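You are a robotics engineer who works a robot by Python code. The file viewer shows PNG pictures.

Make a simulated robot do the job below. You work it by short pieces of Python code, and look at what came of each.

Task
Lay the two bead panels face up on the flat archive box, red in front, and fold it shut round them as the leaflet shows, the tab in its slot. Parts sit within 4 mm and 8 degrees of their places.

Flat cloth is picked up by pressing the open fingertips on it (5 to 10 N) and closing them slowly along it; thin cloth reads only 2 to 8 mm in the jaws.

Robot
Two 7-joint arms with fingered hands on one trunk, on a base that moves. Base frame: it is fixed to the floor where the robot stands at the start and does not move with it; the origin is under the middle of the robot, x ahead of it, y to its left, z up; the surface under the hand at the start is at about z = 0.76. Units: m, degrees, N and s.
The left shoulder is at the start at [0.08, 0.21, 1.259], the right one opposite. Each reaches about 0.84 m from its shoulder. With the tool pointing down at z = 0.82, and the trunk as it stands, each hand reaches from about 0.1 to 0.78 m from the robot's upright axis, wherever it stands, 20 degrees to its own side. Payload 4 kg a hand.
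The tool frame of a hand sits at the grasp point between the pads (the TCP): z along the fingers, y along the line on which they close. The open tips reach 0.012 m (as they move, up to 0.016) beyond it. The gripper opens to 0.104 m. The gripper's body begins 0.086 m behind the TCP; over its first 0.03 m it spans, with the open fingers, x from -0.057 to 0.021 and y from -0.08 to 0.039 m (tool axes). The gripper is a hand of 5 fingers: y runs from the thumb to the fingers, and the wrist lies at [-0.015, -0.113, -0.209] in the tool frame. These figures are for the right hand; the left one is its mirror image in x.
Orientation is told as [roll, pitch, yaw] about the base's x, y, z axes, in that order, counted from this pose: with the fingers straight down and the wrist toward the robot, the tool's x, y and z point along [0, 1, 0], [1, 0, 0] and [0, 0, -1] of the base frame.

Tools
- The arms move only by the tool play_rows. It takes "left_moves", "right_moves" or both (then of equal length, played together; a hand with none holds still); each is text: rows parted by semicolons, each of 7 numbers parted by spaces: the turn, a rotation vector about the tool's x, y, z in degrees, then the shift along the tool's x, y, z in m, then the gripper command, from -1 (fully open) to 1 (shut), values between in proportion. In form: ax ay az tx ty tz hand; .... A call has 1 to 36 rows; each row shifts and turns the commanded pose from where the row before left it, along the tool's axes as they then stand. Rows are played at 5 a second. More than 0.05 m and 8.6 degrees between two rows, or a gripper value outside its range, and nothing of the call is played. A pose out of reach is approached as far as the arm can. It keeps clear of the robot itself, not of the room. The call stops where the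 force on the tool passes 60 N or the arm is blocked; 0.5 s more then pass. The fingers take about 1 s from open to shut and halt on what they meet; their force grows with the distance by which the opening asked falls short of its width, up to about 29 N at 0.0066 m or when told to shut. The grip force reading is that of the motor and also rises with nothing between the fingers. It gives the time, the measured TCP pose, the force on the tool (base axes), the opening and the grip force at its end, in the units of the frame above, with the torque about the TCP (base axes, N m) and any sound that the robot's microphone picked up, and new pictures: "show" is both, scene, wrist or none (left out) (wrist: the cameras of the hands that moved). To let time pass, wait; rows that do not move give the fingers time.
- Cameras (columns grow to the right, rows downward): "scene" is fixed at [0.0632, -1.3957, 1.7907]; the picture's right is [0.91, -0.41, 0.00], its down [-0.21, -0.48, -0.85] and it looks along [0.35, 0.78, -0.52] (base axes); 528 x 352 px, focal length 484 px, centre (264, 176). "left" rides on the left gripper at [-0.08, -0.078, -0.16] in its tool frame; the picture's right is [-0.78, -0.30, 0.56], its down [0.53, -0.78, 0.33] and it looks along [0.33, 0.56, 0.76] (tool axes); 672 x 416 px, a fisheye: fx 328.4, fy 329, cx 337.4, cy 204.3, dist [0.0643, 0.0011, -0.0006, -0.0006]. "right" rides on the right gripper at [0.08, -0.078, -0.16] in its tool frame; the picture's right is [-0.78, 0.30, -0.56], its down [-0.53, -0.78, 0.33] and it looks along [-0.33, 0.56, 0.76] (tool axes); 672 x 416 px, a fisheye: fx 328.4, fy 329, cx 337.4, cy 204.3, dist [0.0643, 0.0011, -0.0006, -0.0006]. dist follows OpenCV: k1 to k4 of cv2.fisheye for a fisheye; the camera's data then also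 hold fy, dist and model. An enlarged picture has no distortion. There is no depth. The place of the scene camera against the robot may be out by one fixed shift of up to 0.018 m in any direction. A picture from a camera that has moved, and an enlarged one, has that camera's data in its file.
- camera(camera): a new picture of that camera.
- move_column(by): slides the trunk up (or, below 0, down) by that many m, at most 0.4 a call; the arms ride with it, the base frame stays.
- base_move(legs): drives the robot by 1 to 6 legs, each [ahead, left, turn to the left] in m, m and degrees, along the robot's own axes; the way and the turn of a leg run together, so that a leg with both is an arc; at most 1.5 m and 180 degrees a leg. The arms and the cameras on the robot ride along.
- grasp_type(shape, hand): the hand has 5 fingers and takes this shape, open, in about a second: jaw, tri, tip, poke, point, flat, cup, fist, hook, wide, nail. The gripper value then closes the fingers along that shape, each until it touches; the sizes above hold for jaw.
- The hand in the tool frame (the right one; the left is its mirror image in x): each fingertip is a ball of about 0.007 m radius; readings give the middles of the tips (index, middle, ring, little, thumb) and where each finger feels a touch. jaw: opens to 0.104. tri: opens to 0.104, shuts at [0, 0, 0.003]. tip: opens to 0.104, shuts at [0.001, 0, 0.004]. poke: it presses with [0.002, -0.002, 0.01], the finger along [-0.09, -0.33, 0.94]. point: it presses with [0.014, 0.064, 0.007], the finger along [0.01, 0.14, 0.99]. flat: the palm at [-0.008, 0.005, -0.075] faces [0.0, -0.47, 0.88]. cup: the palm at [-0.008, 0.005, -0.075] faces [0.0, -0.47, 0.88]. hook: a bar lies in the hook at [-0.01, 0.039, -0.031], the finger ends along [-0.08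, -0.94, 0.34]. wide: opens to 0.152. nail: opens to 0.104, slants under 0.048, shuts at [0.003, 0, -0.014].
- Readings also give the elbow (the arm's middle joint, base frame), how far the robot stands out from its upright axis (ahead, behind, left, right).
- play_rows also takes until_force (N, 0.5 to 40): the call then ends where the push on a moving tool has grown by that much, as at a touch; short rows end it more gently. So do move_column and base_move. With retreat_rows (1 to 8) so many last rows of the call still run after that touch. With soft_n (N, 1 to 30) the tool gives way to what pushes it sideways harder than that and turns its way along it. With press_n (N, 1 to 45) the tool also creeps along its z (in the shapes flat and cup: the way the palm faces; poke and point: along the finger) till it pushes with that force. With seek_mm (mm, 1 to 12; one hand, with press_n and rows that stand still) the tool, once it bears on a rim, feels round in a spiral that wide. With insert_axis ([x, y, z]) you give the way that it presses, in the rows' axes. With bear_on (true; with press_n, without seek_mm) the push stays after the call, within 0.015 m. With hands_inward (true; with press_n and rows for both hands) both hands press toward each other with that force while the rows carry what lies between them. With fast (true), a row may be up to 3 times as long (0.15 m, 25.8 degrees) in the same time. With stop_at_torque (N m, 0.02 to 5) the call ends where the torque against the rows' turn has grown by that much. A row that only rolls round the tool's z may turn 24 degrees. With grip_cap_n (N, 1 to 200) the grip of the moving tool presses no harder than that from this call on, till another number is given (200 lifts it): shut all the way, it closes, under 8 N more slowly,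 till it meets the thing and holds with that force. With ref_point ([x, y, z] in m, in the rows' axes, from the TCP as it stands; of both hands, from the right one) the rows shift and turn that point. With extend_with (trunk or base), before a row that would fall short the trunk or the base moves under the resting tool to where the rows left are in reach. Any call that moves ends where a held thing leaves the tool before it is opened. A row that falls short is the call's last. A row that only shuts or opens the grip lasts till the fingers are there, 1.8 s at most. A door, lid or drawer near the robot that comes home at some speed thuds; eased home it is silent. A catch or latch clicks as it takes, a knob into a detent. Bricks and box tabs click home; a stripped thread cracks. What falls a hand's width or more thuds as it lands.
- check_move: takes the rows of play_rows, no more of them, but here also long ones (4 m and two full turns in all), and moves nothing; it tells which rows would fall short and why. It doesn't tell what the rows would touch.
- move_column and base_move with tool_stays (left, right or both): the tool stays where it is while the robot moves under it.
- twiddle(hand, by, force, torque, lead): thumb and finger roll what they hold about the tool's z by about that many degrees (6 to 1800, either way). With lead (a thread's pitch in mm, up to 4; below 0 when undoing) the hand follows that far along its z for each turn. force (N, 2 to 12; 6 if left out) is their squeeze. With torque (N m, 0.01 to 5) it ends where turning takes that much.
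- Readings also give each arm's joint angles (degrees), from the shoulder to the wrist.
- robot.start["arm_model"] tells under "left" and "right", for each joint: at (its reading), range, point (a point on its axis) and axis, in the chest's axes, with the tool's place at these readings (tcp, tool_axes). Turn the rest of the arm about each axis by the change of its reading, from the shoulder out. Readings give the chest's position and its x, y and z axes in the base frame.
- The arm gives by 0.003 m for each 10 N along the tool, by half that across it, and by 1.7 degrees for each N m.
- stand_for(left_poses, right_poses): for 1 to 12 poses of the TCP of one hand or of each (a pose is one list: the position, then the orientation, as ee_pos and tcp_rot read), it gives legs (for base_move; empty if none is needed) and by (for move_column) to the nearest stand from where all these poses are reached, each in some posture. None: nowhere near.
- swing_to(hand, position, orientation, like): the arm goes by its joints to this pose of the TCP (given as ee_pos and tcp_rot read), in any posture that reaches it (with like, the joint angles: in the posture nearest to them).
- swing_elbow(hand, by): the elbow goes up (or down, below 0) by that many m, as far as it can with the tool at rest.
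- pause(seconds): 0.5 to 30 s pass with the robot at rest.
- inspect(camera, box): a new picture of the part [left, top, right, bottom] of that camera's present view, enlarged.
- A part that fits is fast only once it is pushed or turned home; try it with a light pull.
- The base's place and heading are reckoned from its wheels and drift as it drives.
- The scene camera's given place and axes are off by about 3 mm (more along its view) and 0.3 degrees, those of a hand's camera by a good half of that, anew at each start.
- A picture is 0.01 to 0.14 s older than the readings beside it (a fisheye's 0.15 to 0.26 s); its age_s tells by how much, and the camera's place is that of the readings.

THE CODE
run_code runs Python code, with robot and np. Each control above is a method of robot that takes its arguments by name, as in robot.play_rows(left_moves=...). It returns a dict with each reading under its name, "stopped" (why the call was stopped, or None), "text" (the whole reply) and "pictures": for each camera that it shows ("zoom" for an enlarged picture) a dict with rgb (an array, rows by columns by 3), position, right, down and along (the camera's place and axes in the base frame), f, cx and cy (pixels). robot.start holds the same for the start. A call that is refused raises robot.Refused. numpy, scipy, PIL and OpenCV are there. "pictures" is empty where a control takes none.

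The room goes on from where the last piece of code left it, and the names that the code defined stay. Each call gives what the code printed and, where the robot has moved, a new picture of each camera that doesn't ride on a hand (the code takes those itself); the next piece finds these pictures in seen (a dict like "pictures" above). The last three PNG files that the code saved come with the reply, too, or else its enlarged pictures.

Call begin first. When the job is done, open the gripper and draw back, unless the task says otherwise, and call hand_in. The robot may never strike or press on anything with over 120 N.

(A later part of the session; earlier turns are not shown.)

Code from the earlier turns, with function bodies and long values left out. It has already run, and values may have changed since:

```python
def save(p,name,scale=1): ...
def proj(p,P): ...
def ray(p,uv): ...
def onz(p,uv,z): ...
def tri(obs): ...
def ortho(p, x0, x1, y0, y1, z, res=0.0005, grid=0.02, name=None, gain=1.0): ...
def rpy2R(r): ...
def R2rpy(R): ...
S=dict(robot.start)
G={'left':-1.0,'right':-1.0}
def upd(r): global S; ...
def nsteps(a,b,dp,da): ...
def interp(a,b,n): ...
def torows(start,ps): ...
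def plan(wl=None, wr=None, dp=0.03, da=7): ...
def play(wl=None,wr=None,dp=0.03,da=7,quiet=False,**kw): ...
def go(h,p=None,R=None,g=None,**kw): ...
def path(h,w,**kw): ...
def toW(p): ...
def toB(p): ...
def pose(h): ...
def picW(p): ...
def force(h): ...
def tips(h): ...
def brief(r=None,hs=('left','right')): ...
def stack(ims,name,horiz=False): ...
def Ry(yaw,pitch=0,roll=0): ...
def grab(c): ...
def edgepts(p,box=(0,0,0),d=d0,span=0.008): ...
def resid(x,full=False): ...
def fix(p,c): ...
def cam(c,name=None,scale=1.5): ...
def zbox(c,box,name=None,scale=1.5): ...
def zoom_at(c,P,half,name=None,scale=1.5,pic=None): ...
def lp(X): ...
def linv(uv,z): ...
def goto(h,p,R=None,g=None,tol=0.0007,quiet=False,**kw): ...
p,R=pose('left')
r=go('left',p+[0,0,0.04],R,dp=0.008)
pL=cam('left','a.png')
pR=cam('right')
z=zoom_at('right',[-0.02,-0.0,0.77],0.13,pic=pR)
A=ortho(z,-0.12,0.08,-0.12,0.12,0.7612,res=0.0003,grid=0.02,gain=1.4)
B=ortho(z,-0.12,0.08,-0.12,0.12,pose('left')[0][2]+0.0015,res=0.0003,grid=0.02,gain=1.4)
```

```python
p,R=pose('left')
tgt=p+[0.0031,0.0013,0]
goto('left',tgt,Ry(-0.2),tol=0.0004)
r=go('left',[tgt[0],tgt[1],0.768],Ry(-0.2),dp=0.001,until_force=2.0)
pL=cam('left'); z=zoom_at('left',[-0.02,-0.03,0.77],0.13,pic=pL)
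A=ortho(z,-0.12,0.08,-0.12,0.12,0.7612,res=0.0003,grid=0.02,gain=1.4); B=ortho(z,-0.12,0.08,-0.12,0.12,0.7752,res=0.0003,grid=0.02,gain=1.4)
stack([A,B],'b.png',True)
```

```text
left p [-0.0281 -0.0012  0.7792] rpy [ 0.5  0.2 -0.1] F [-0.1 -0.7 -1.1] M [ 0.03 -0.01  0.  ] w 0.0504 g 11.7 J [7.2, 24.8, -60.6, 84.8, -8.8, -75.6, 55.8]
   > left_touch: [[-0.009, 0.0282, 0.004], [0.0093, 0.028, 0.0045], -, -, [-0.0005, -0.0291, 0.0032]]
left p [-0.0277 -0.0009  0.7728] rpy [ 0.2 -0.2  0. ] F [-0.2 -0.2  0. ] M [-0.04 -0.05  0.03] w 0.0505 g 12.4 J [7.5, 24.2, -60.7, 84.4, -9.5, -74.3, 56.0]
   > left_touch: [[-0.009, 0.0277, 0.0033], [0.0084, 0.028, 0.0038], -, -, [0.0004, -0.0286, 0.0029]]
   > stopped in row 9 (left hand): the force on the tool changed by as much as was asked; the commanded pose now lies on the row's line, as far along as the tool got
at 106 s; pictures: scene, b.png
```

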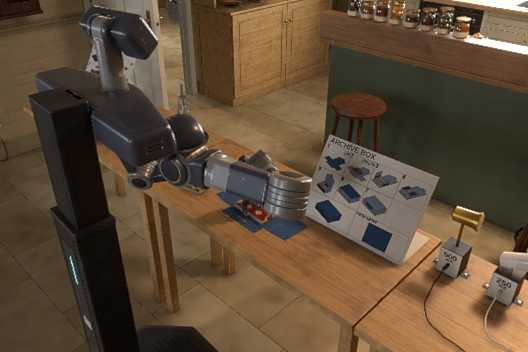

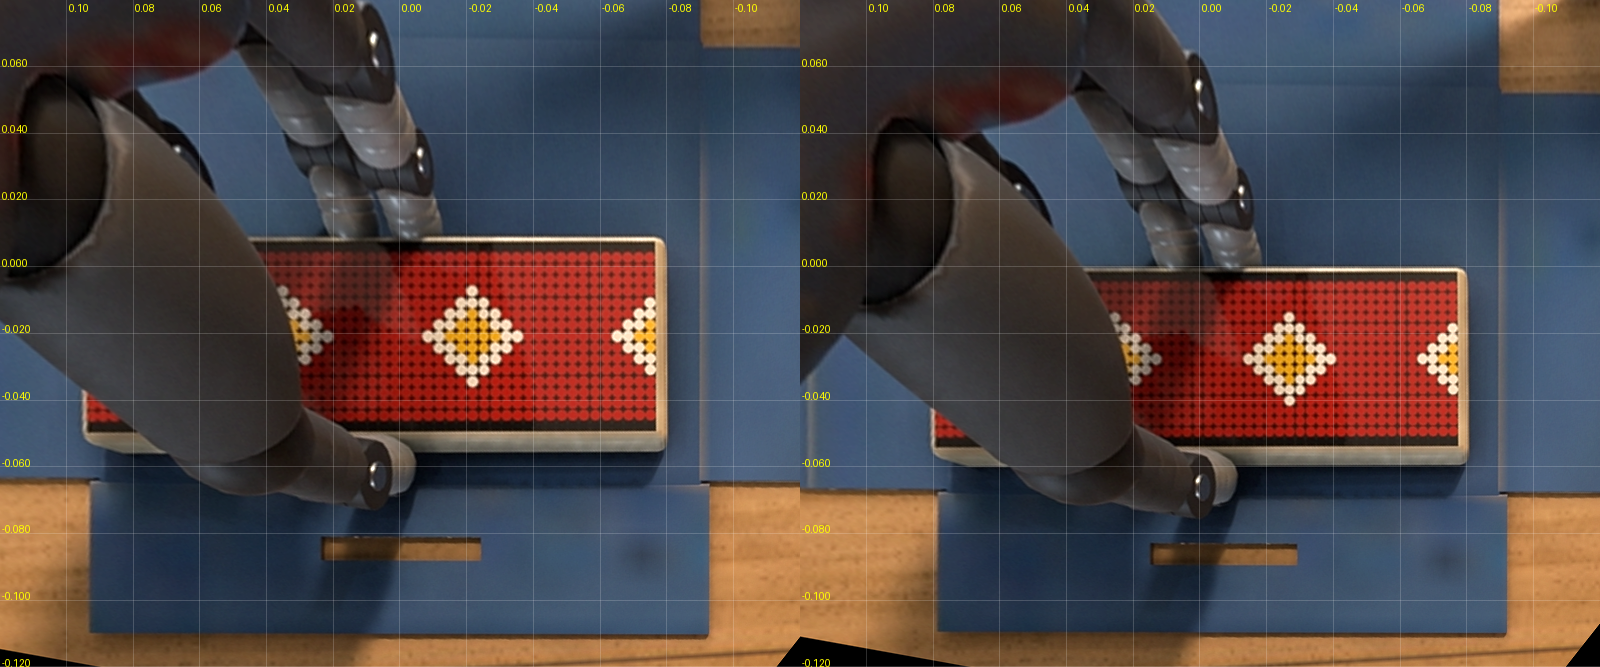

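```python
def raw(h,rows,**kw):
    # rows: list of (dp in W frame, grip); no turn
    p,R=pose(h); t=[]
    for d,g in rows:
        v=R.T@np.array(d,float); t.append('0 0 0 %.5f %.5f %.5f %.3f'%(*v,g)); G[h]=g
    r=upd(robot.play_rows(**{h+'_moves':'; '.join(t)},**kw)); brief(r,[h]); return r
raw('left',[((0,0,0.0015),1),((0,0,0),1),((-0.0015,0,0),1),((0,0,0),1),((0,0,-0.0012),1),((0,0,0),1),((0,0,0),1)])
raw('left',[((0,0,0),g) for g in (0.05,-0.02,-0.08,-0.15,-0.25,-0.35,-0.35)])
raw('left',[((0,0,0.01),-0.35)]*3)
goto('left',[-0.02,0.08,0.86],Ry(0))
robot.pause(seconds=0.5)
pL=cam('left'); z=zoom_at('left',[-0.0,-0.0,0.77],0.14,pic=pL)
A=ortho(z,-0.12,0.08,-0.12,0.12,0.7612,res=0.0003,grid=0.02,gain=1.4); B=ortho(z,-0.12,0.08,-0.12,0.12,0.7752,res=0.0003,grid=0.02,gain=1.4)
stack([A,B],'b.png',True)
goto('left',[-0.095,0.309,0.85],Ry(11.2),g=-0.5)
robot.pause(seconds=0.5)
pL=cam('left'); zg=zoom_at('left',[-0.09,0.30,0.77],0.12,pic=pL)
ortho(zg,-0.16,-0.02,0.20,0.40,0.774,res=0.0002,grid=0.02,gain=1.3,name='c.png')
```

```text
left p [-0.0308 -0.0012  0.7739] rpy [ 0.2 -0.3 -0.1] F [-0.9 -0.9 -2.1] M [0.02 0.   0.  ] w 0.0505 g 12.3 J [7.8, 23.7, -60.8, 84.9, -9.7, -74.4, 55.8]
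   > left_mean force: [-0.16, -0.2, -0.78]
   > left_touch: [[-0.0088, 0.0266, 0.0041], [0.0089, 0.0285, 0.0042], -, -, [0.0007, -0.0285, 0.0028]]
   > right_mean force: [-0.23, -0.2, 0.03]
left p [-0.0306 -0.0014  0.7734] rpy [ 0.2 -0.2 -0.1] F [0.4 0.4 0. ] M [0.01 0.01 0.01] w 0.0713 g 0.1 J [7.8, 23.7, -60.8, 84.7, -9.7, -74.3, 55.8]
   > left_mean force: [-0.5, 0.16, 0.1]
   > right_mean force: [0.09, 0.0, -0.05]
left p [-0.0324 -0.0021  0.8027] rpy [ 0.1 -0.3 -0.1] F [-0.  -0.1  0.5] M [-0.   -0.01  0.01] w 0.0713 g 0.0 J [6.9, 25.4, -59.5, 88.8, -8.1, -79.4, 54.4]
left p [-0.0179  0.0799  0.8616] rpy [ 0.5  0.3 -0.2] F [-0.  -0.1 -0.3] M [-0.01  0.01  0.01] w 0.0713 g 0.0 J [21.4, 24.4, -57.3, 101.8, -2.2, -85.7, 38.3]
left p [-0.0959  0.309   0.851 ] rpy [ 0.1  0.3 11. ] F [-0.6  0.7  0.5] M [0.   0.01 0.03] w 0.079 g 0.1 J [57.0, -3.1, -35.7, 118.4, 4.7, -79.6, -10.2]
at 118 s; pictures: scene, b.png, c.png
```

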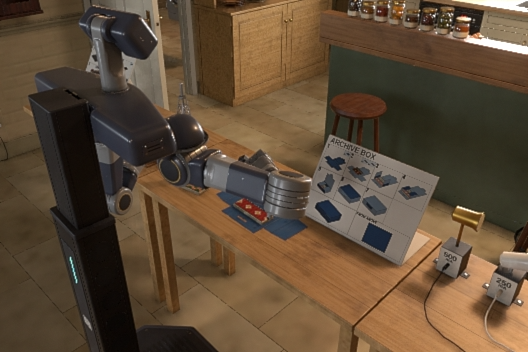

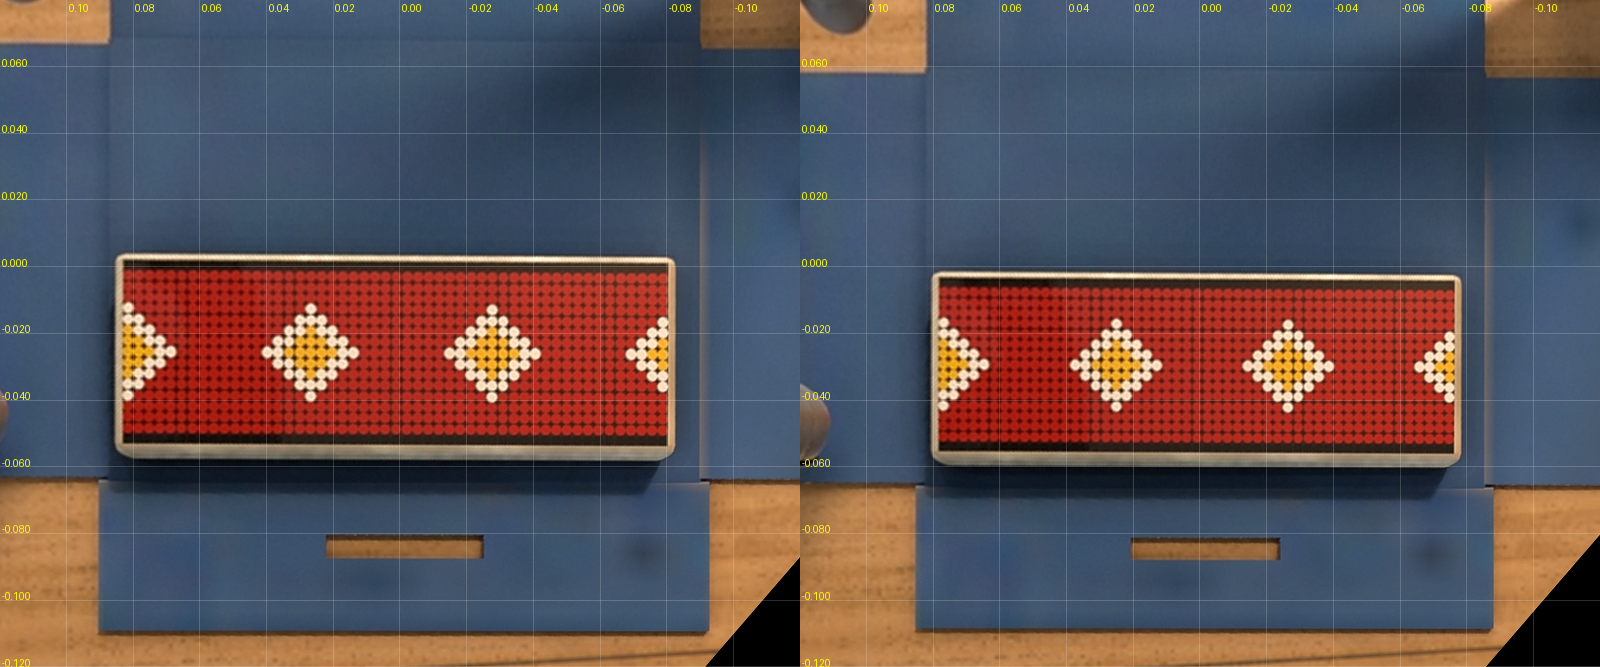

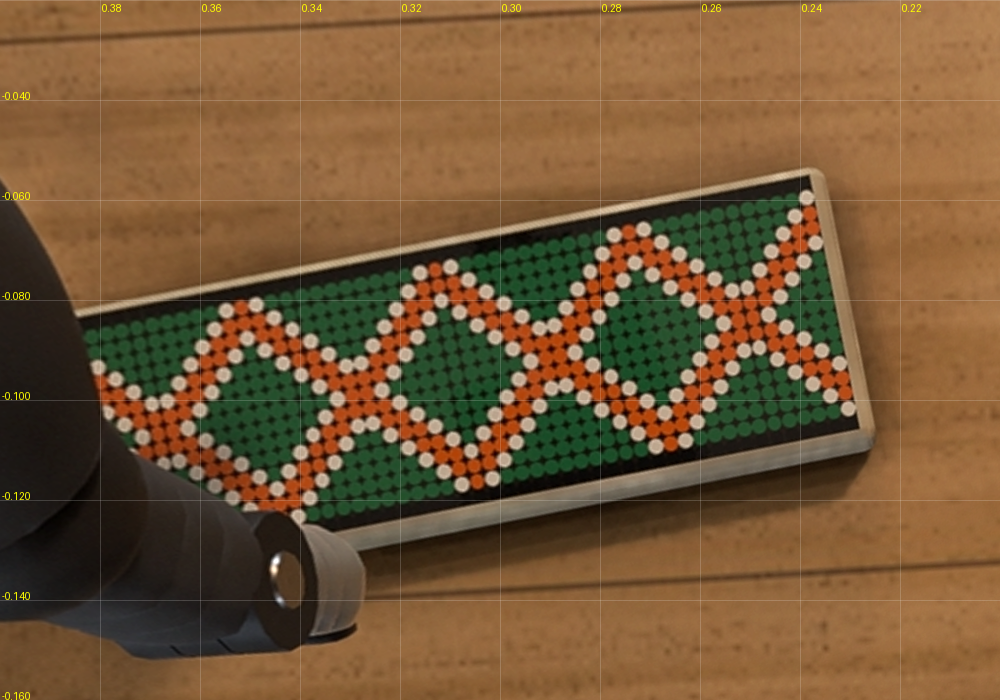

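```python
goto('left',[-0.0955,0.309,0.795],Ry(11.2),g=-0.5)
pL=cam('left'); ortho(pL,-0.18,0.0,0.20,0.40,0.774,res=0.0004,grid=0.02,gain=1.3,name='c.png')
r=go('left',[-0.0955,0.309,0.760],Ry(11.2),dp=0.002,until_force=1.5)
pL=cam('left','a.png')
```

```text
left p [-0.0957  0.3078  0.794 ] rpy [ 0.   0.1 11. ] F [0.5 0.  0.1] M [-0.01 -0.01  0.01] w 0.0791 g 0.0 J [61.8, -9.7, -36.8, 111.0, 4.3, -67.6, -16.4]
left p [-0.0969  0.3089  0.7721] rpy [-0.1  0.1 10.9] F [0.4 0.6 0.7] M [ 0.06 -0.04 -0.03] w 0.0791 g 0.1 J [61.6, -11.1, -35.3, 107.4, 4.8, -62.9, -18.6]
   > left_touch: [-, [0.013, 0.0467, 0.0124], -, -, -]
   > stopped in row 15 (left hand): the force on the tool changed by as much as was asked; the commanded pose now lies on the row's line, as far along as the tool got
at 124 s; pictures: scene, c.png, a.png
```

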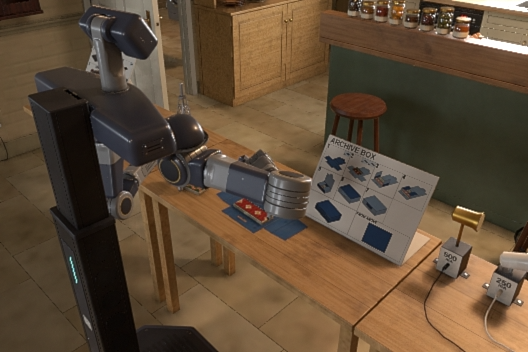

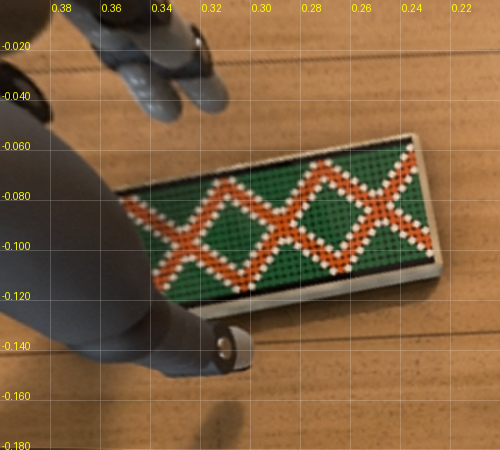

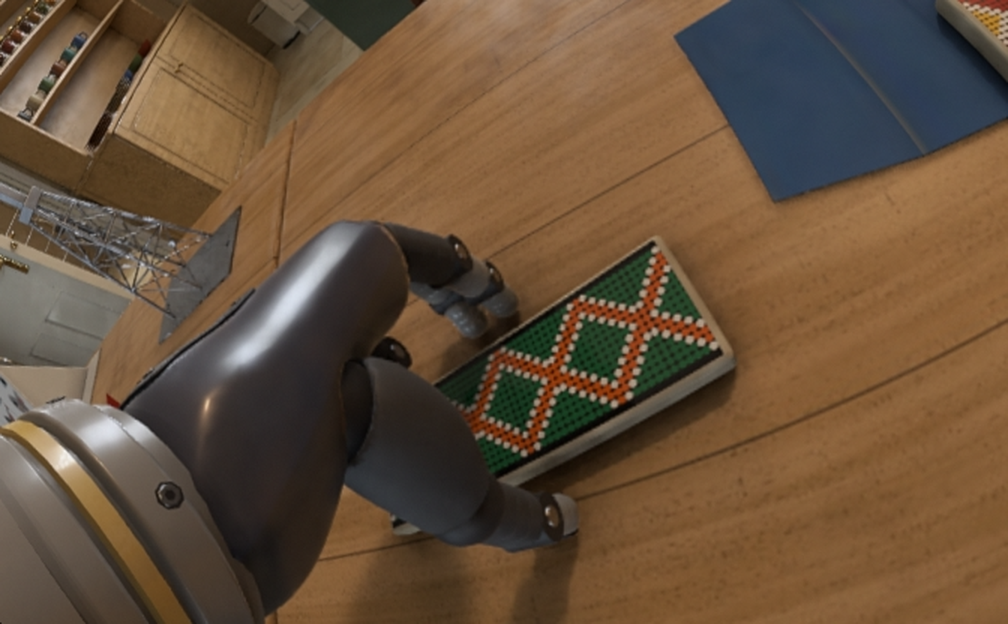

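```python
raw('left',[((0.001,0,0.0012),-0.5),((0,0,0),-0.5)])
r=go('left',g=1,grip_cap_n=12,quiet=True); r=go('left',g=1)
raw('left',[((0,0,0.008),1)]*5)
path('left',[([0.0,0.2,0.83],Ry(6)),([0.047,0.0,0.82],Ry(0))],dp=0.02)
goto('left',[0.047,-0.002,0.792],Ry(0))
robot.pause(seconds=0.5)
pL=cam('left','a.png'); z=zoom_at('left',[0.03,-0.03,0.77],0.13,pic=pL)
A=ortho(z,-0.08,0.12,-0.12,0.12,0.7612,res=0.0003,grid=0.02,gain=1.4); B=ortho(z,-0.08,0.12,-0.12,0.12,pose('left')[0][2]+0.001,res=0.0003,grid=0.02,gain=1.4)
stack([A,B],'b.png',True)
```

```text
left p [-0.0959  0.3087  0.7738] rpy [-0.2  0.2 11. ] F [ 0.   0.4 -0.4] M [0.01 0.02 0.02] w 0.0791 g 0.0 J [61.5, -10.7, -35.4, 107.5, 4.9, -63.4, -18.2]
left p [-0.0961  0.3085  0.7736] rpy [-0.2  0.2 11. ] F [ 0.3 -0.4  1.2] M [ 0.02 -0.03 -0.01] w 0.0511 g 11.7 J [61.5, -10.7, -35.4, 107.5, 4.9, -63.4, -18.2]
   > left_mean force: [0.1, -0.37, 0.1]
   > left_touch: [[-0.0073, 0.0285, 0.0038], [0.0088, 0.0272, 0.0046], -, -, [-0.0006, -0.0291, 0.0033]]
   > right_mean force: [-0.63, 0.22, -0.15]
left p [-0.0939  0.3099  0.8139] rpy [-0.2  0.2 11. ] F [ 0.5  0.6 -1.7] M [-0.01 -0.03  0.01] w 0.0508 g 11.8 J [60.4, -7.3, -36.7, 113.4, 4.5, -71.7, -14.2]
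   > left_touch: [[-0.0096, 0.0282, 0.0036], [0.0085, 0.0276, 0.004], -, -, [0.0001, -0.0293, 0.0026]]
left p [0.047  0.0014 0.8202] rpy [ 0.1 -0.1  0.5] F [-0.2  1.  -0.2] M [-0.01  0.04 -0.01] w 0.0507 g 11.7 J [2.2, 37.6, -52.9, 75.8, 0.8, -75.3, 51.4]
   > left_touch: [[-0.0093, 0.0272, 0.0044], [0.009, 0.0277, 0.0041], -, -, [0.0014, -0.0289, 0.003]]
left p [ 0.0471 -0.0026  0.793 ] rpy [-0.1  0.2 -0.6] F [-0.2  0.2 -0.6] M [0.   0.03 0.02] w 0.0507 g 12.2 J [1.2, 36.3, -53.0, 71.6, 0.2, -70.4, 51.7]
   > left_touch: [[-0.0091, 0.0273, 0.0041], [0.009, 0.0273, 0.0041], -, -, [-0.0004, -0.0299, 0.0028]]
at 135 s; pictures: scene, a.png, b.png
```

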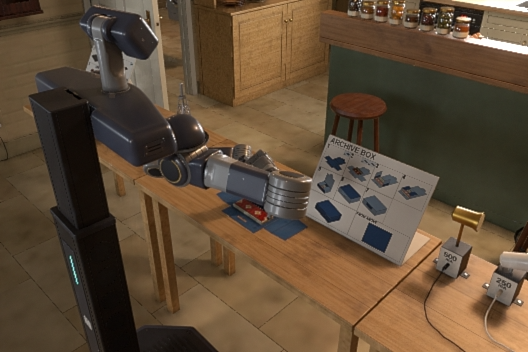

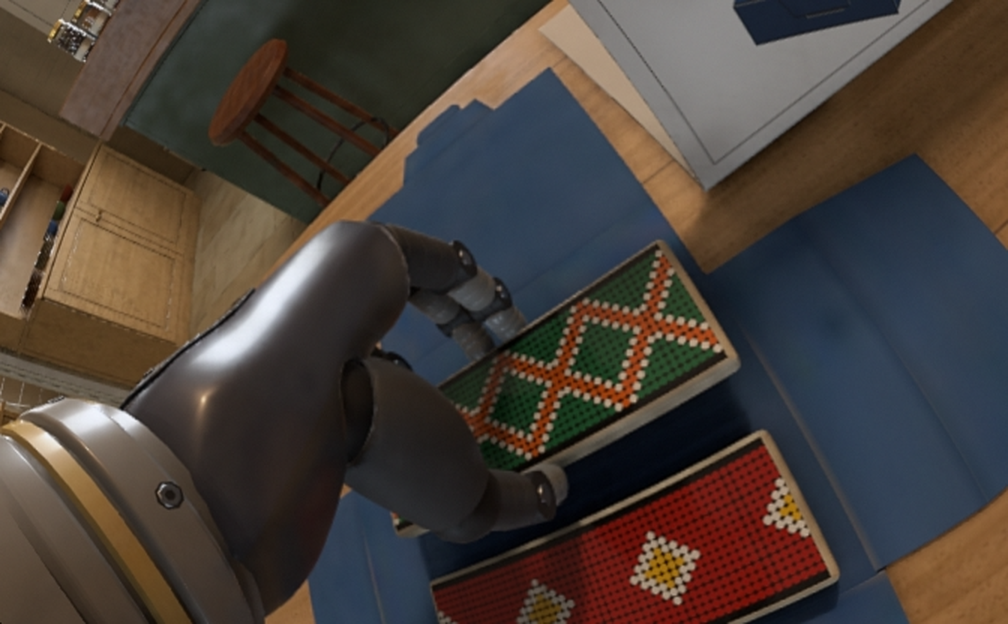

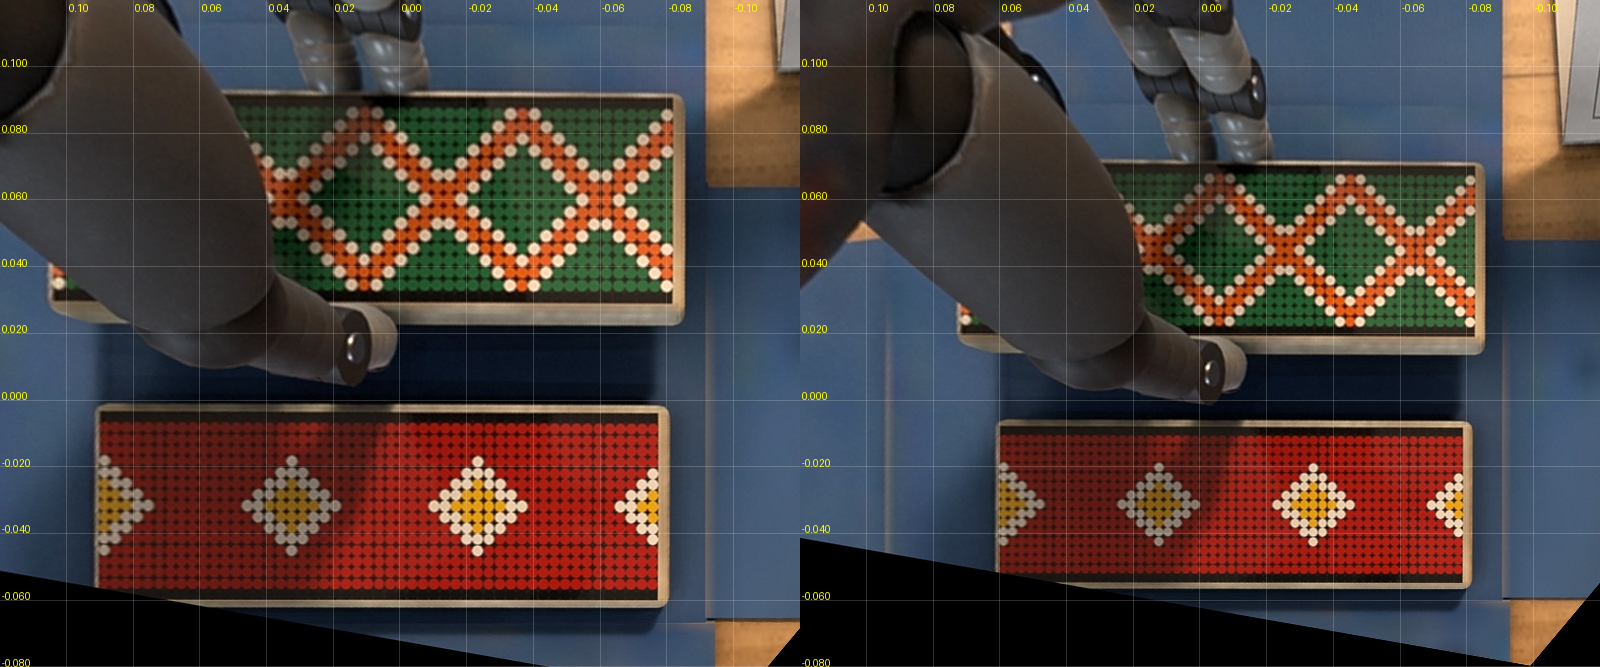

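```python
raw('left',[((0,0.003,-0.006),1),((0,0,-0.006),1),((0,0,0),1)])
raw('left',[((0,0,-0.001),1)]*12,until_force=2.0)
raw('left',[((0,0,0.0005),1),((0,0,0),1)])
raw('left',[((0,0,0),g) for g in (0.05,-0.02,-0.08,-0.14,-0.14,-0.14)])
raw('left',[((0,0,0.006),-0.14)]*5)
goto('left',[0.02,0.08,0.86],Ry(0),g=-1)
def boxview(c='left',name='b.png',u0=-0.12,u1=0.10):
    robot.pause(seconds=0.5)
    p=cam(c); z=zoom_at(c,[0.0,0.0,0.77],0.14,pic=p)
    A=ortho(z,u0,u1,-0.12,0.12,0.7612,res=0.0003,grid=0.02,gain=1.4); B=ortho(z,u0,u1,-0.12,0.12,0.7752,res=0.0003,grid=0.02,gain=1.4)
    stack([A,B],name,True)
boxview()
```

```text
left p [ 0.0463 -0.0005  0.7798] rpy [-0.1  0.5 -0.5] F [ 0.4  0.9 -0.2] M [ 0.03 -0.03  0.01] w 0.0507 g 12.1 J [1.5, 35.3, -53.2, 70.3, -0.5, -68.4, 52.0]
   > left_touch: [[-0.0089, 0.0274, 0.0047], [0.0085, 0.0271, 0.0032], -, -, [0.0007, -0.0301, 0.0024]]
left p [ 0.0474 -0.0005  0.7754] rpy [ 0.   0.4 -0.4] F [ 0.  -0.2 -0.3] M [-0.04 -0.04 -0.01] w 0.0508 g 12.2 J [1.9, 35.7, -54.6, 69.4, -0.1, -67.5, 53.0]
   > left_touch: [[-0.009, 0.0265, 0.004], [0.0089, 0.0276, 0.0041], -, -, [-0.0006, -0.0302, 0.0033]]
   > stopped in row 8 (left hand): the force on the tool changed by as much as was asked; the commanded pose now lies on the row's line, as far along as the tool got
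left p [ 0.0478 -0.0005  0.7759] rpy [ 0.   0.4 -0.4] F [ 1.1  0.3 -0.4] M [0. 0. 0.] w 0.0508 g 11.6 J [1.8, 35.7, -54.6, 69.4, 0.0, -67.6, 52.9]
   > left_touch: [[-0.0092, 0.0271, 0.004], [0.0089, 0.0272, 0.0041], -, -, [-0.0007, -0.0294, 0.0033]]
left p [ 0.0477 -0.0002  0.7775] rpy [ 0.   0.4 -0.4] F [-0.5  0.3 -0.1] M [-0.01  0.    0.02] w 0.0594 g 0.0 J [1.8, 35.7, -54.6, 69.4, 0.0, -67.6, 52.9]
   > left_mean force: [-0.06, 0.29, -0.14]
   > right_mean force: [-0.2, -0.07, 0.14]
left p [ 0.0461 -0.0008  0.8073] rpy [-0.1  0.4 -0.4] F [ 0.5 -0.4  1.2] M [-0.01  0.03  0.01] w 0.0594 g 0.1 J [2.1, 37.1, -53.4, 73.7, 1.3, -72.5, 51.2]
left p [0.0197 0.0779 0.8591] rpy [ 0.3  0.2 -0.2] F [ 0.8  0.5 -0.7] M [-0.02  0.01 -0.01] w 0.0985 g 0.0 J [17.0, 30.3, -52.6, 93.5, 1.7, -82.3, 38.2]
at 146 s; pictures: scene, b.png
```

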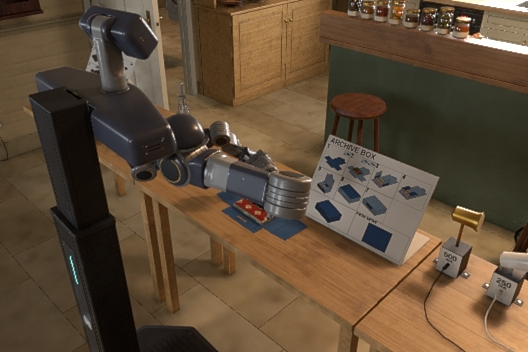

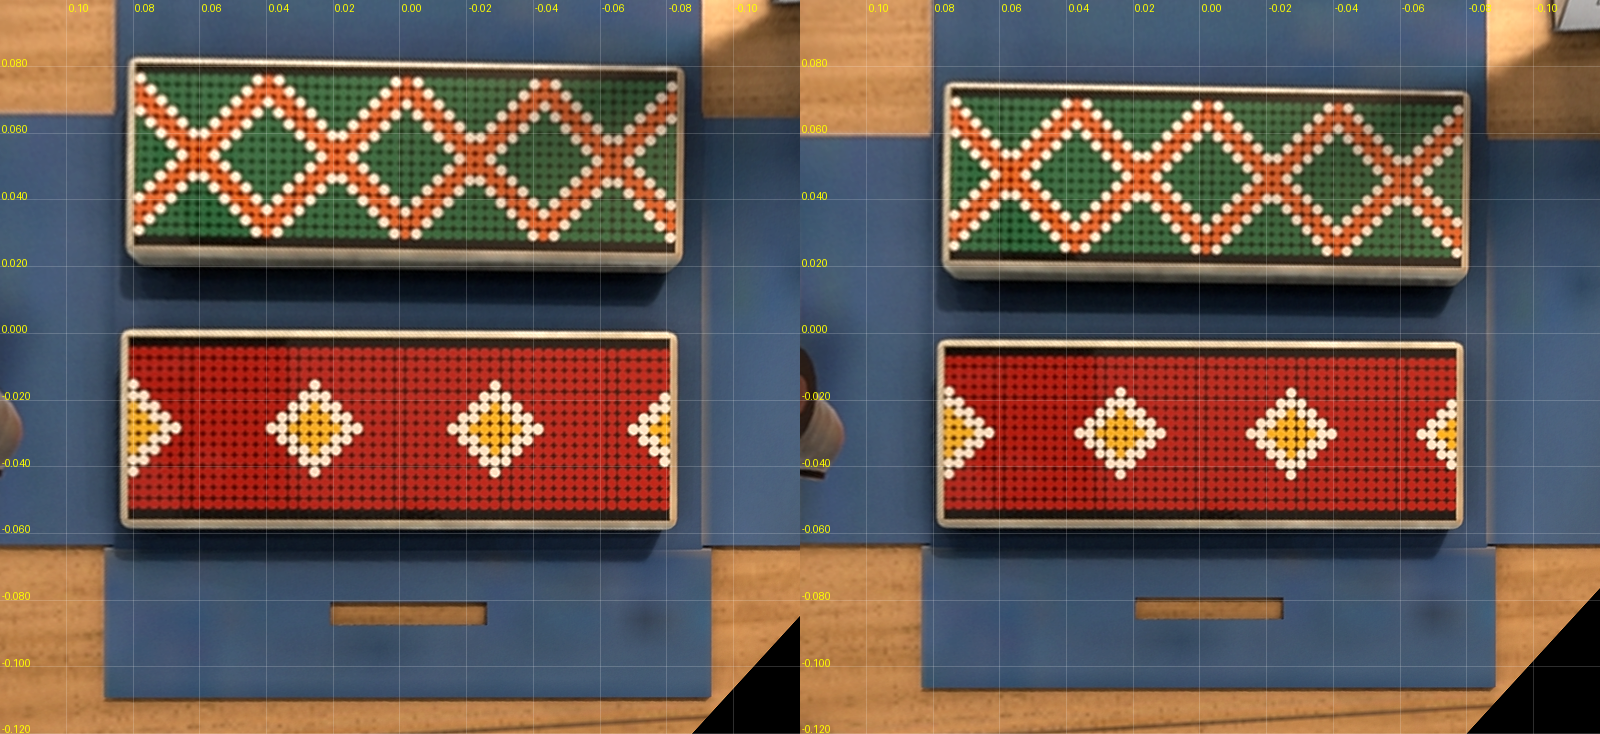

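```python
ft=np.array(S['left_fingertips']); print(ft)
t2=(ft[0]+ft[1])/2
R=Ry(-0.2,pitch=13)
def at(P,R,t): return np.array(P)-R@np.array(t)
goto('left',at([0.090,-0.002,0.80],R,t2),R)
goto('left',at([0.090,-0.002,0.7712],R,t2),R); print(tips('left'))
go('left',at([0.0675,-0.002,0.7712],R,t2),R,dp=0.003); go('left',quiet=True); print(tips('left'))
pL=cam('left'); z=zoom_at('left',[0.0,-0.03,0.77],0.13,pic=pL)
A=ortho(z,-0.12,0.10,-0.12,0.12,0.7612,res=0.0003,grid=0.02,gain=1.4); B=ortho(z,-0.12,0.10,-0.12,0.12,0.7752,res=0.0003,grid=0.02,gain=1.4)
stack([A,B],'b.png',True)
```

```text
[[-0.0094  0.0582  0.002 ]
 [ 0.0079  0.0587  0.0038]
 [ 0.0253 -0.0074 -0.0558]
 [ 0.0359 -0.0075 -0.061 ]
 [ 0.0004 -0.0588  0.0017]]
left p [ 0.0333 -0.0009  0.8148] rpy [ 0.2 12.9 -0.2] F [-0.3 -0.1  0.1] M [-0.01 -0.03 -0.02] w 0.0985 g 0.1 J [-2.1, 42.9, -46.9, 68.0, 13.0, -81.9, 45.1]
left p [ 0.0337 -0.0033  0.788 ] rpy [ 0.3 13.   0.1] F [0.3 0.4 0.7] M [-0.01 -0.07  0.03] w 0.0987 g 0.1 J [-3.1, 41.5, -47.0, 64.1, 12.0, -77.6, 45.6]
   > left_touch: [-, [0.0121, 0.0616, 0.0115], -, -, -]
[[ 0.09   -0.0126  0.7729]
 [ 0.0899  0.0058  0.7707]
 [ 0.039   0.0218  0.8442]
 [ 0.0401  0.0323  0.8493]
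 [-0.024  -0.003   0.7996]]
left p [ 0.0111 -0.0003  0.7876] rpy [-0.2 13.2 -0.7] F [-0.3  0.2  1.7] M [ 0.04 -0.07  0.02] w 0.0989 g 0.0 J [-0.2, 38.2, -49.5, 70.5, 11.1, -79.9, 46.4]
   > left_touch: [-, [0.0125, 0.0608, 0.0103], -, -, -]
[[ 0.0669 -0.0102  0.7716]
 [ 0.0679  0.008   0.7706]
 [ 0.0168  0.0249  0.8436]
 [ 0.018   0.0355  0.8487]
 [-0.0466  0.0005  0.7995]]
at 153 s; pictures: scene, b.png
```

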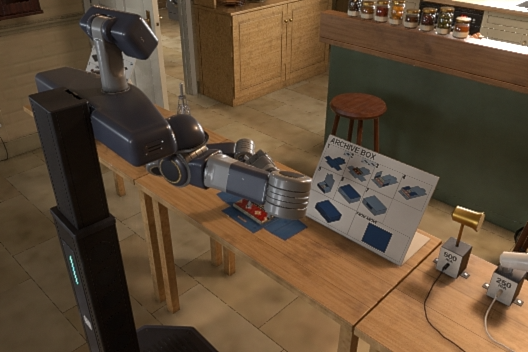

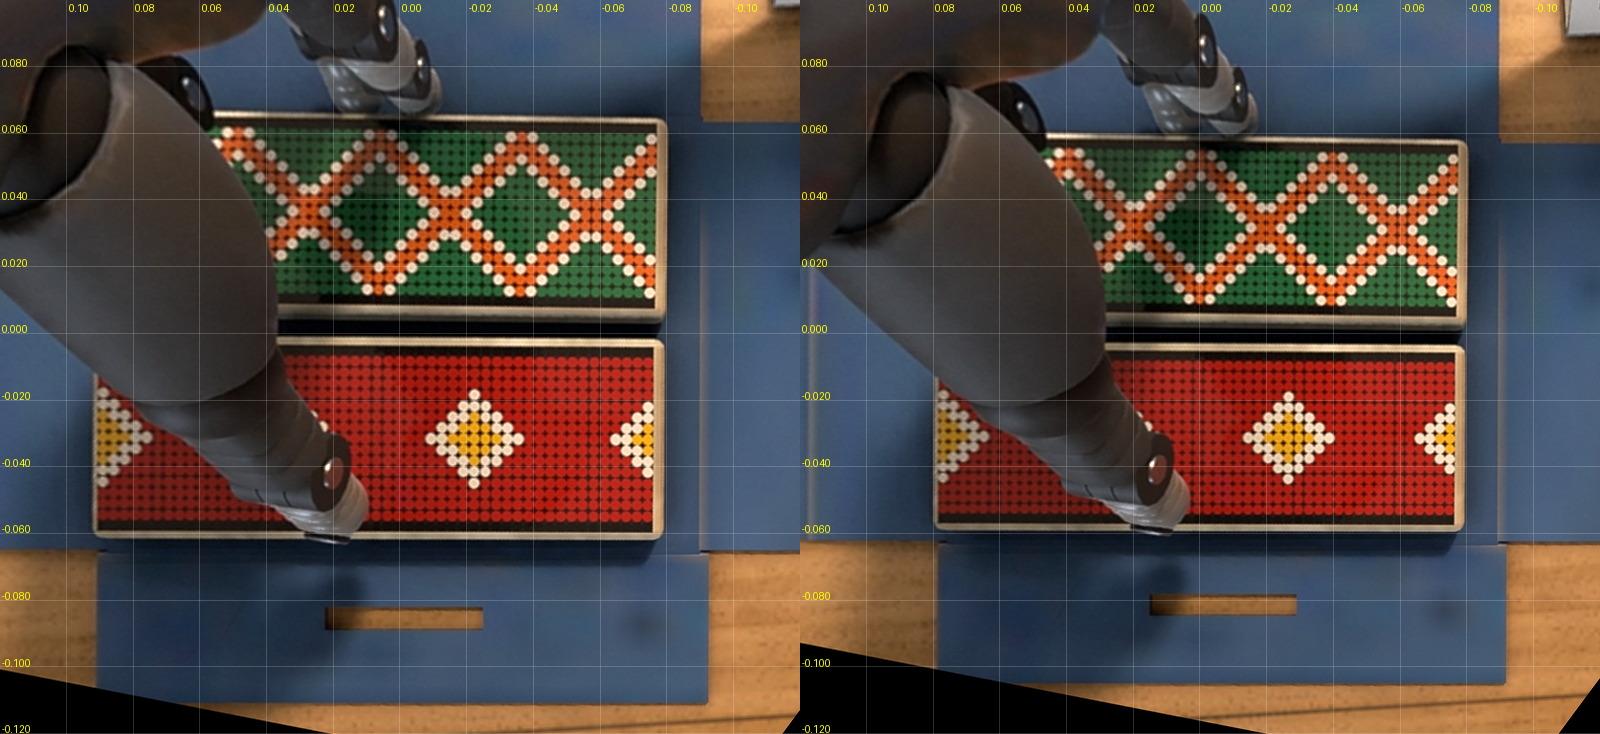

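```python
raw('left',[((0.001,0,0.004),-1),((0.002,0,0.01),-1),((0,0,0.02),-1)])
goto('left',[0.06,0.078,0.86],Ry(0),g=-1)
boxview()
```

```text
left p [ 0.0133 -0.      0.819 ] rpy [-0.1 13.3 -0.7] F [ 0.1 -0.1 -0.3] M [ 0.03 -0.    0.02] w 0.0986 g 0.1 J [-0.5, 40.6, -48.0, 73.5, 12.5, -84.9, 45.7]
left p [0.0589 0.0774 0.8584] rpy [ 0.2  0.1 -0. ] F [-0.4  0.3  0.4] M [0.   0.01 0.01] w 0.0986 g 0.0 J [13.7, 36.6, -50.1, 84.6, 5.4, -78.7, 38.4]
at 157 s; pictures: scene, b.png
```

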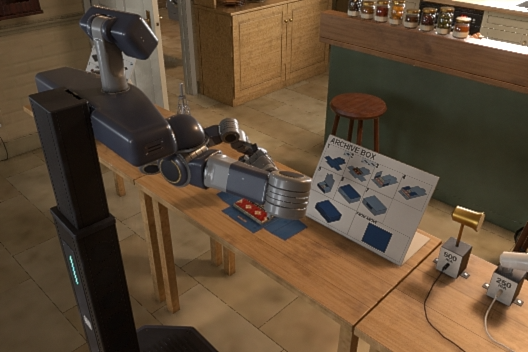

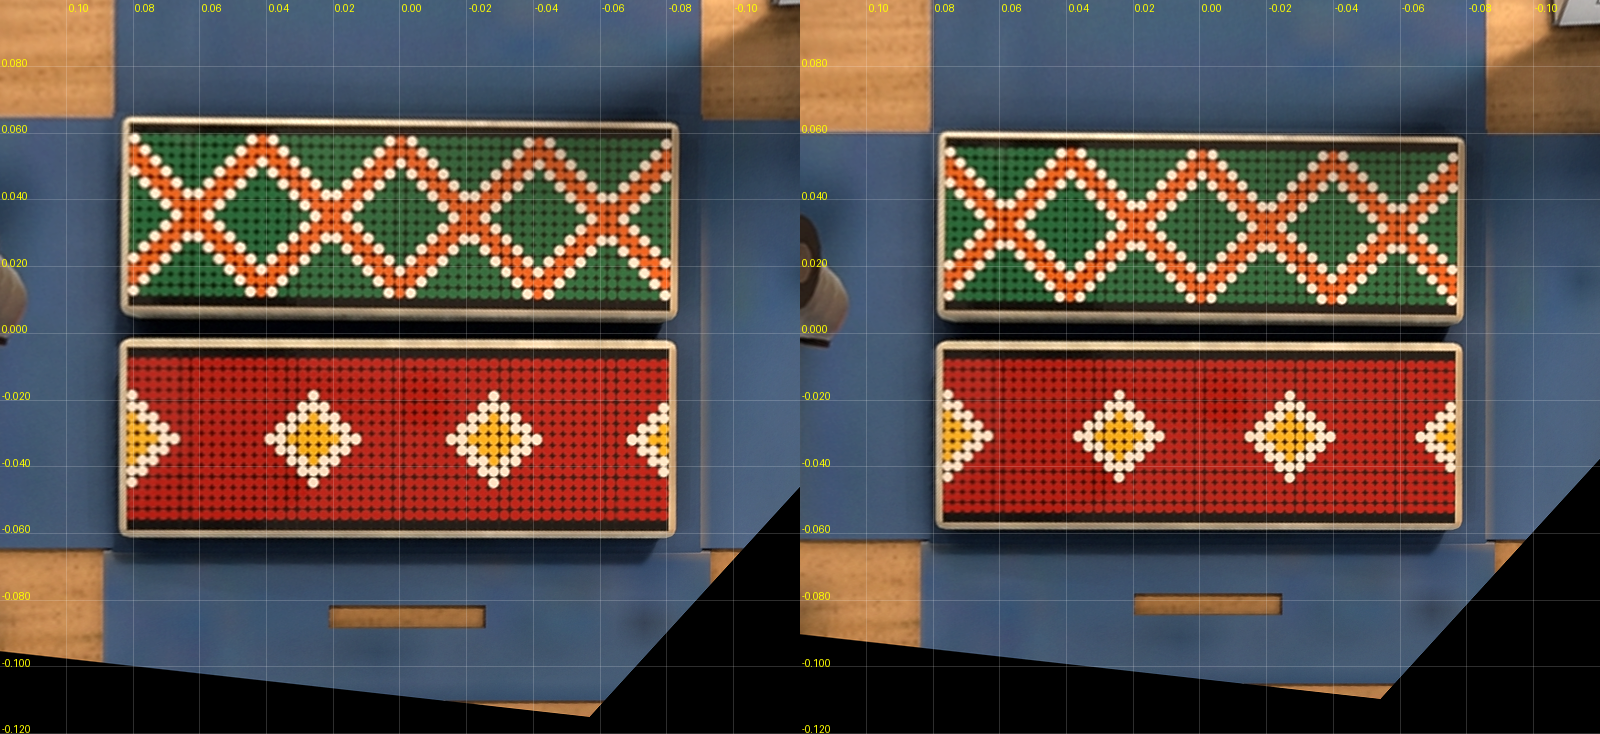

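```python
R=Ry(0,pitch=13); ti=np.array(S['left_fingertips'][0])
def nudge(u,vend):
    goto('left',at([u,0.096,0.80],R,ti),R,quiet=True)
    goto('left',at([u,0.096,0.7745],R,ti),R,quiet=True)
    t=tips('left')[0]; d=vend-t[1]; n=int(abs(d)/0.002)+1
    raw('left',[((0,d/n,0),-1)]*n+[((0,0,0),-1)]*2); print(tips('left')[0])
    pL=cam('left'); z=zoom_at('left',[0.0,0.04,0.77],0.12,pic=pL)
    return z
z=nudge(0.032,0.0855)
A=ortho(z,-0.09,0.09,-0.06,0.12,0.7612,res=0.0003,grid=0.02,gain=1.4); B=ortho(z,-0.09,0.09,-0.06,0.12,0.7752,res=0.0003,grid=0.02,gain=1.4)
stack([A,B],'b.png',True)
```

```text
left p [-0.0241  0.0941  0.7909] rpy [-0.1 13.2 -0.2] F [ 0.7  0.2 -0.4] M [-0.   -0.03  0.02] w 0.0984 g 0.0 J [20.4, 25.0, -52.6, 88.4, 6.9, -83.2, 33.6]
   > left_mean force: [0.38, 0.37, 0.61]
   > left_touch: [[-0.0143, 0.0575, 0.0036], -, -, -, -]
   > right_mean force: [-0.27, 0.22, -0.06]
[0.0326 0.0861 0.7746]
at 162 s; pictures: scene, b.png
```

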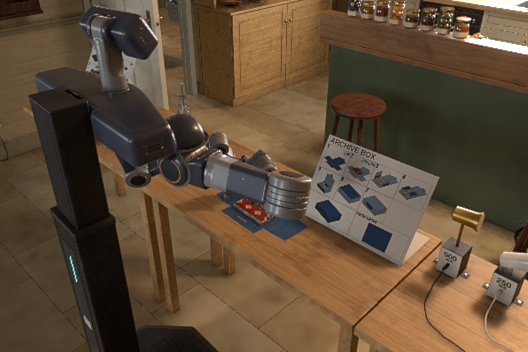

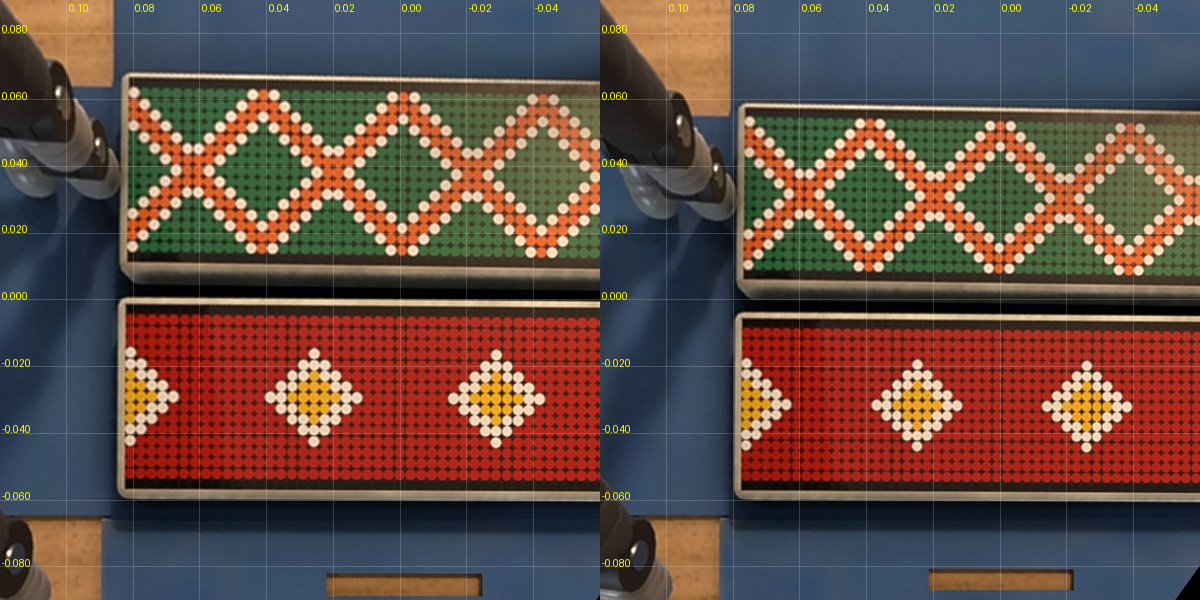

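```python
raw('left',[((0,-0.0009,0),-1)]*2+[((0,0,0),-1)]*2); print(tips('left')[0])
raw('left',[((0,0.004,0),-1),((0,0.004,0.015),-1)])
z=nudge(-0.031,0.0840)
raw('left',[((0,0.004,0),-1),((0,0.004,0.015),-1)])
goto('left',[0.06,0.078,0.86],Ry(0),g=-1)
boxview()
```

```text
left p [-0.0233  0.0931  0.7919] rpy [-0.1 13.3 -0.2] F [ 0.1 -0.1 -0.1] M [-0.01  0.    0.01] w 0.0984 g 0.0 J [19.9, 25.4, -52.5, 88.3, 7.1, -83.5, 34.0]
   > left_mean force: [-0.26, 0.31, 0.2]
   > right_mean force: [0.11, -0.15, 0.57]
[0.0323 0.0837 0.7757]
left p [-0.0225  0.1011  0.8043] rpy [-0.1 13.2 -0.3] F [ 0.3  0.1 -0.1] M [-0.03  0.05 -0.04] w 0.0984 g 0.0 J [21.0, 25.8, -51.8, 90.4, 7.8, -85.6, 32.6]
left p [-0.0865  0.0917  0.7911] rpy [ 0.1 13.1 -0.1] F [-0.2 -0.6  0.5] M [0.02 0.03 0.  ] w 0.0983 g 0.0 J [25.3, 12.0, -55.0, 100.4, -2.3, -86.6, 30.8]
   > left_mean force: [0.09, 0.28, 0.26]
   > right_mean force: [0.1, -0.11, 0.05]
[-0.0312  0.0827  0.7753]
left p [-0.0873  0.1009  0.8043] rpy [ 0.  13.1 -0.1] F [-0.1 -0.1 -0.3] M [-0.01 -0.01 -0.01] w 0.0983 g 0.1 J [26.2, 12.3, -54.0, 103.1, -1.5, -89.2, 28.9]
left p [0.0587 0.0769 0.8597] rpy [-0.2 -0.3 -0.2] F [ 0.6  0.5 -0.6] M [ 0.01  0.02 -0.01] w 0.0981 g 0.2 J [14.3, 36.5, -50.6, 85.1, 5.7, -78.4, 38.4]
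at 175 s; pictures: scene, b.png
```

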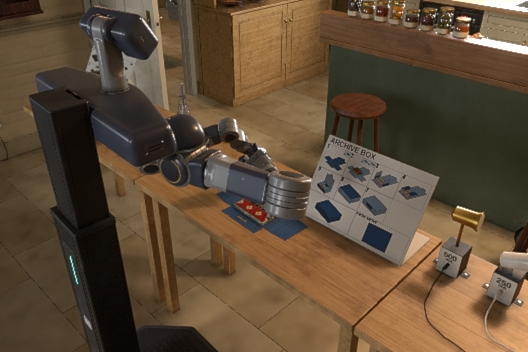

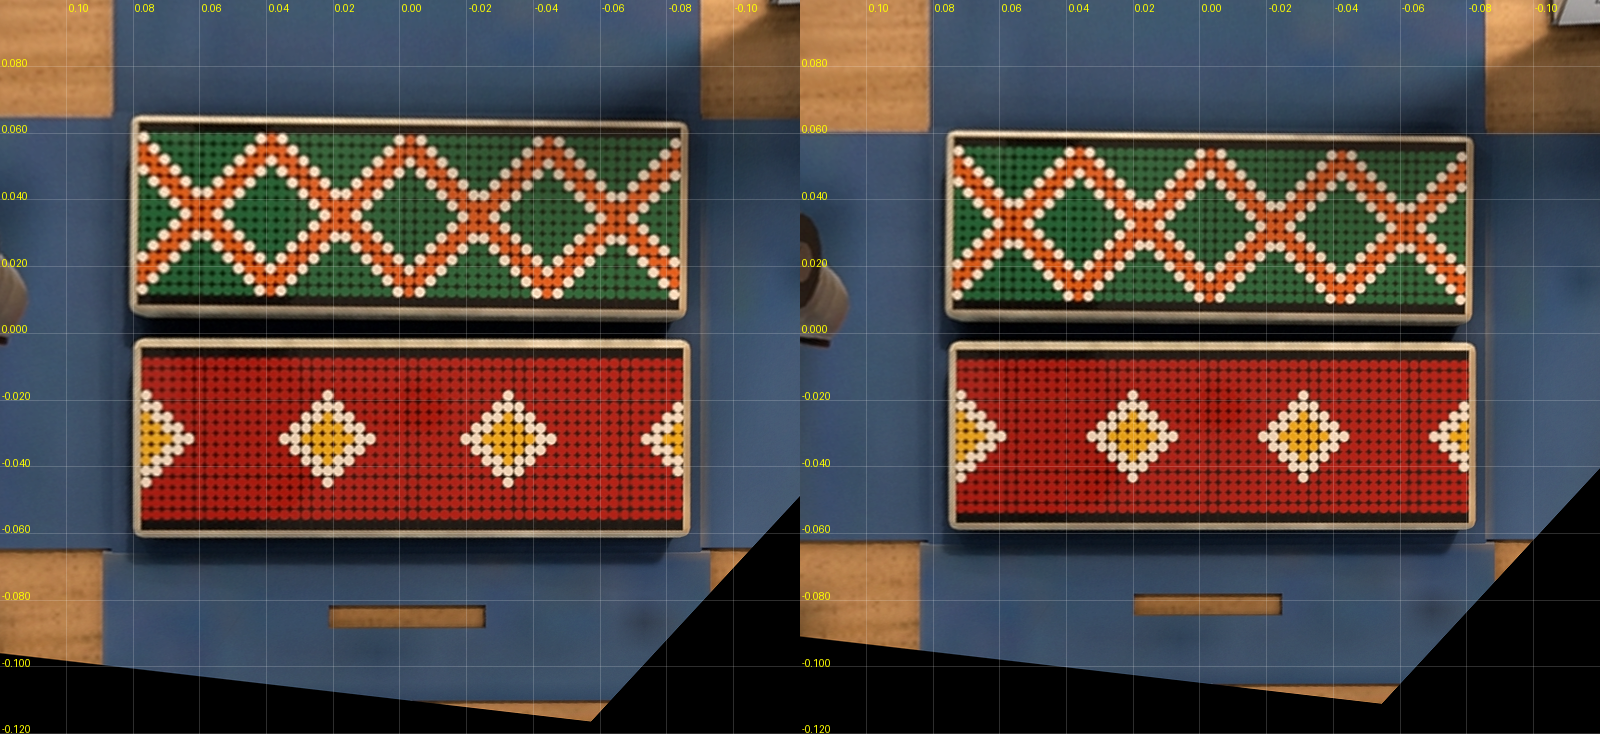

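```python
goto('left',[0.0,0.22,0.87],Ry(-45),g=-1,quiet=True)
r=upd(robot.grasp_type(shape='nail',hand='left')); G['left']=-1
goto('left',[0.0,0.20,0.82],Ry(-90),g=0.15)
r=upd(robot.grasp_type(shape='tip',hand='right')); G['right']=-1
goto('right',[-0.093,-0.055,0.83],Ry(55),g=0.85)
goto('right',[-0.093,-0.055,0.782],Ry(55),g=0.85)
print(tips('right'),S['right_elbow'],S['left_elbow'])
pR=cam('right','a.png'); pL=cam('left','b.png')
zoom_at('right',tips('left')[4],0.05,'c.png',pic=pR);
```

```text
left p [-0.0005  0.2004  0.8205] rpy [  0.    0.1 -89.8] F [-0.4 -0.1 -0.3] M [-0.02 -0.02 -0.02] w 0.0433 g 0.1 J [39.9, 44.3, -53.3, 66.3, 70.9, -89.5, -80.5]
right p [-0.0921 -0.055   0.8279] rpy [ 0.2  0.1 55.3] F [-0.5 -0.5  0.7] M [-0.01  0.01  0.  ] w 0.0067 g 0.1 J [39.0, 87.3, -128.4, 105.7, 45.1, -21.1, 41.7]
right p [-0.0934 -0.0551  0.7839] rpy [ 0.2  0.2 55.3] F [-0.  -0.1  0.1] M [-0.01 -0.01  0.02] w 0.0067 g 0.1 J [39.3, 78.9, -130.2, 99.9, 39.1, -20.4, 40.9]
[[-0.0876 -0.0459  0.78  ]
 [-0.0885 -0.0633  0.8305]
 [-0.0762 -0.0751  0.8389]
 [-0.0671 -0.0826  0.8458]
 [-0.1001 -0.0642  0.7814]] [0.5845, -0.5, 1.1665] [0.2752, 0.199, 0.9831]
at 188 s; pictures: scene, a.png, b.png, c.png
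```

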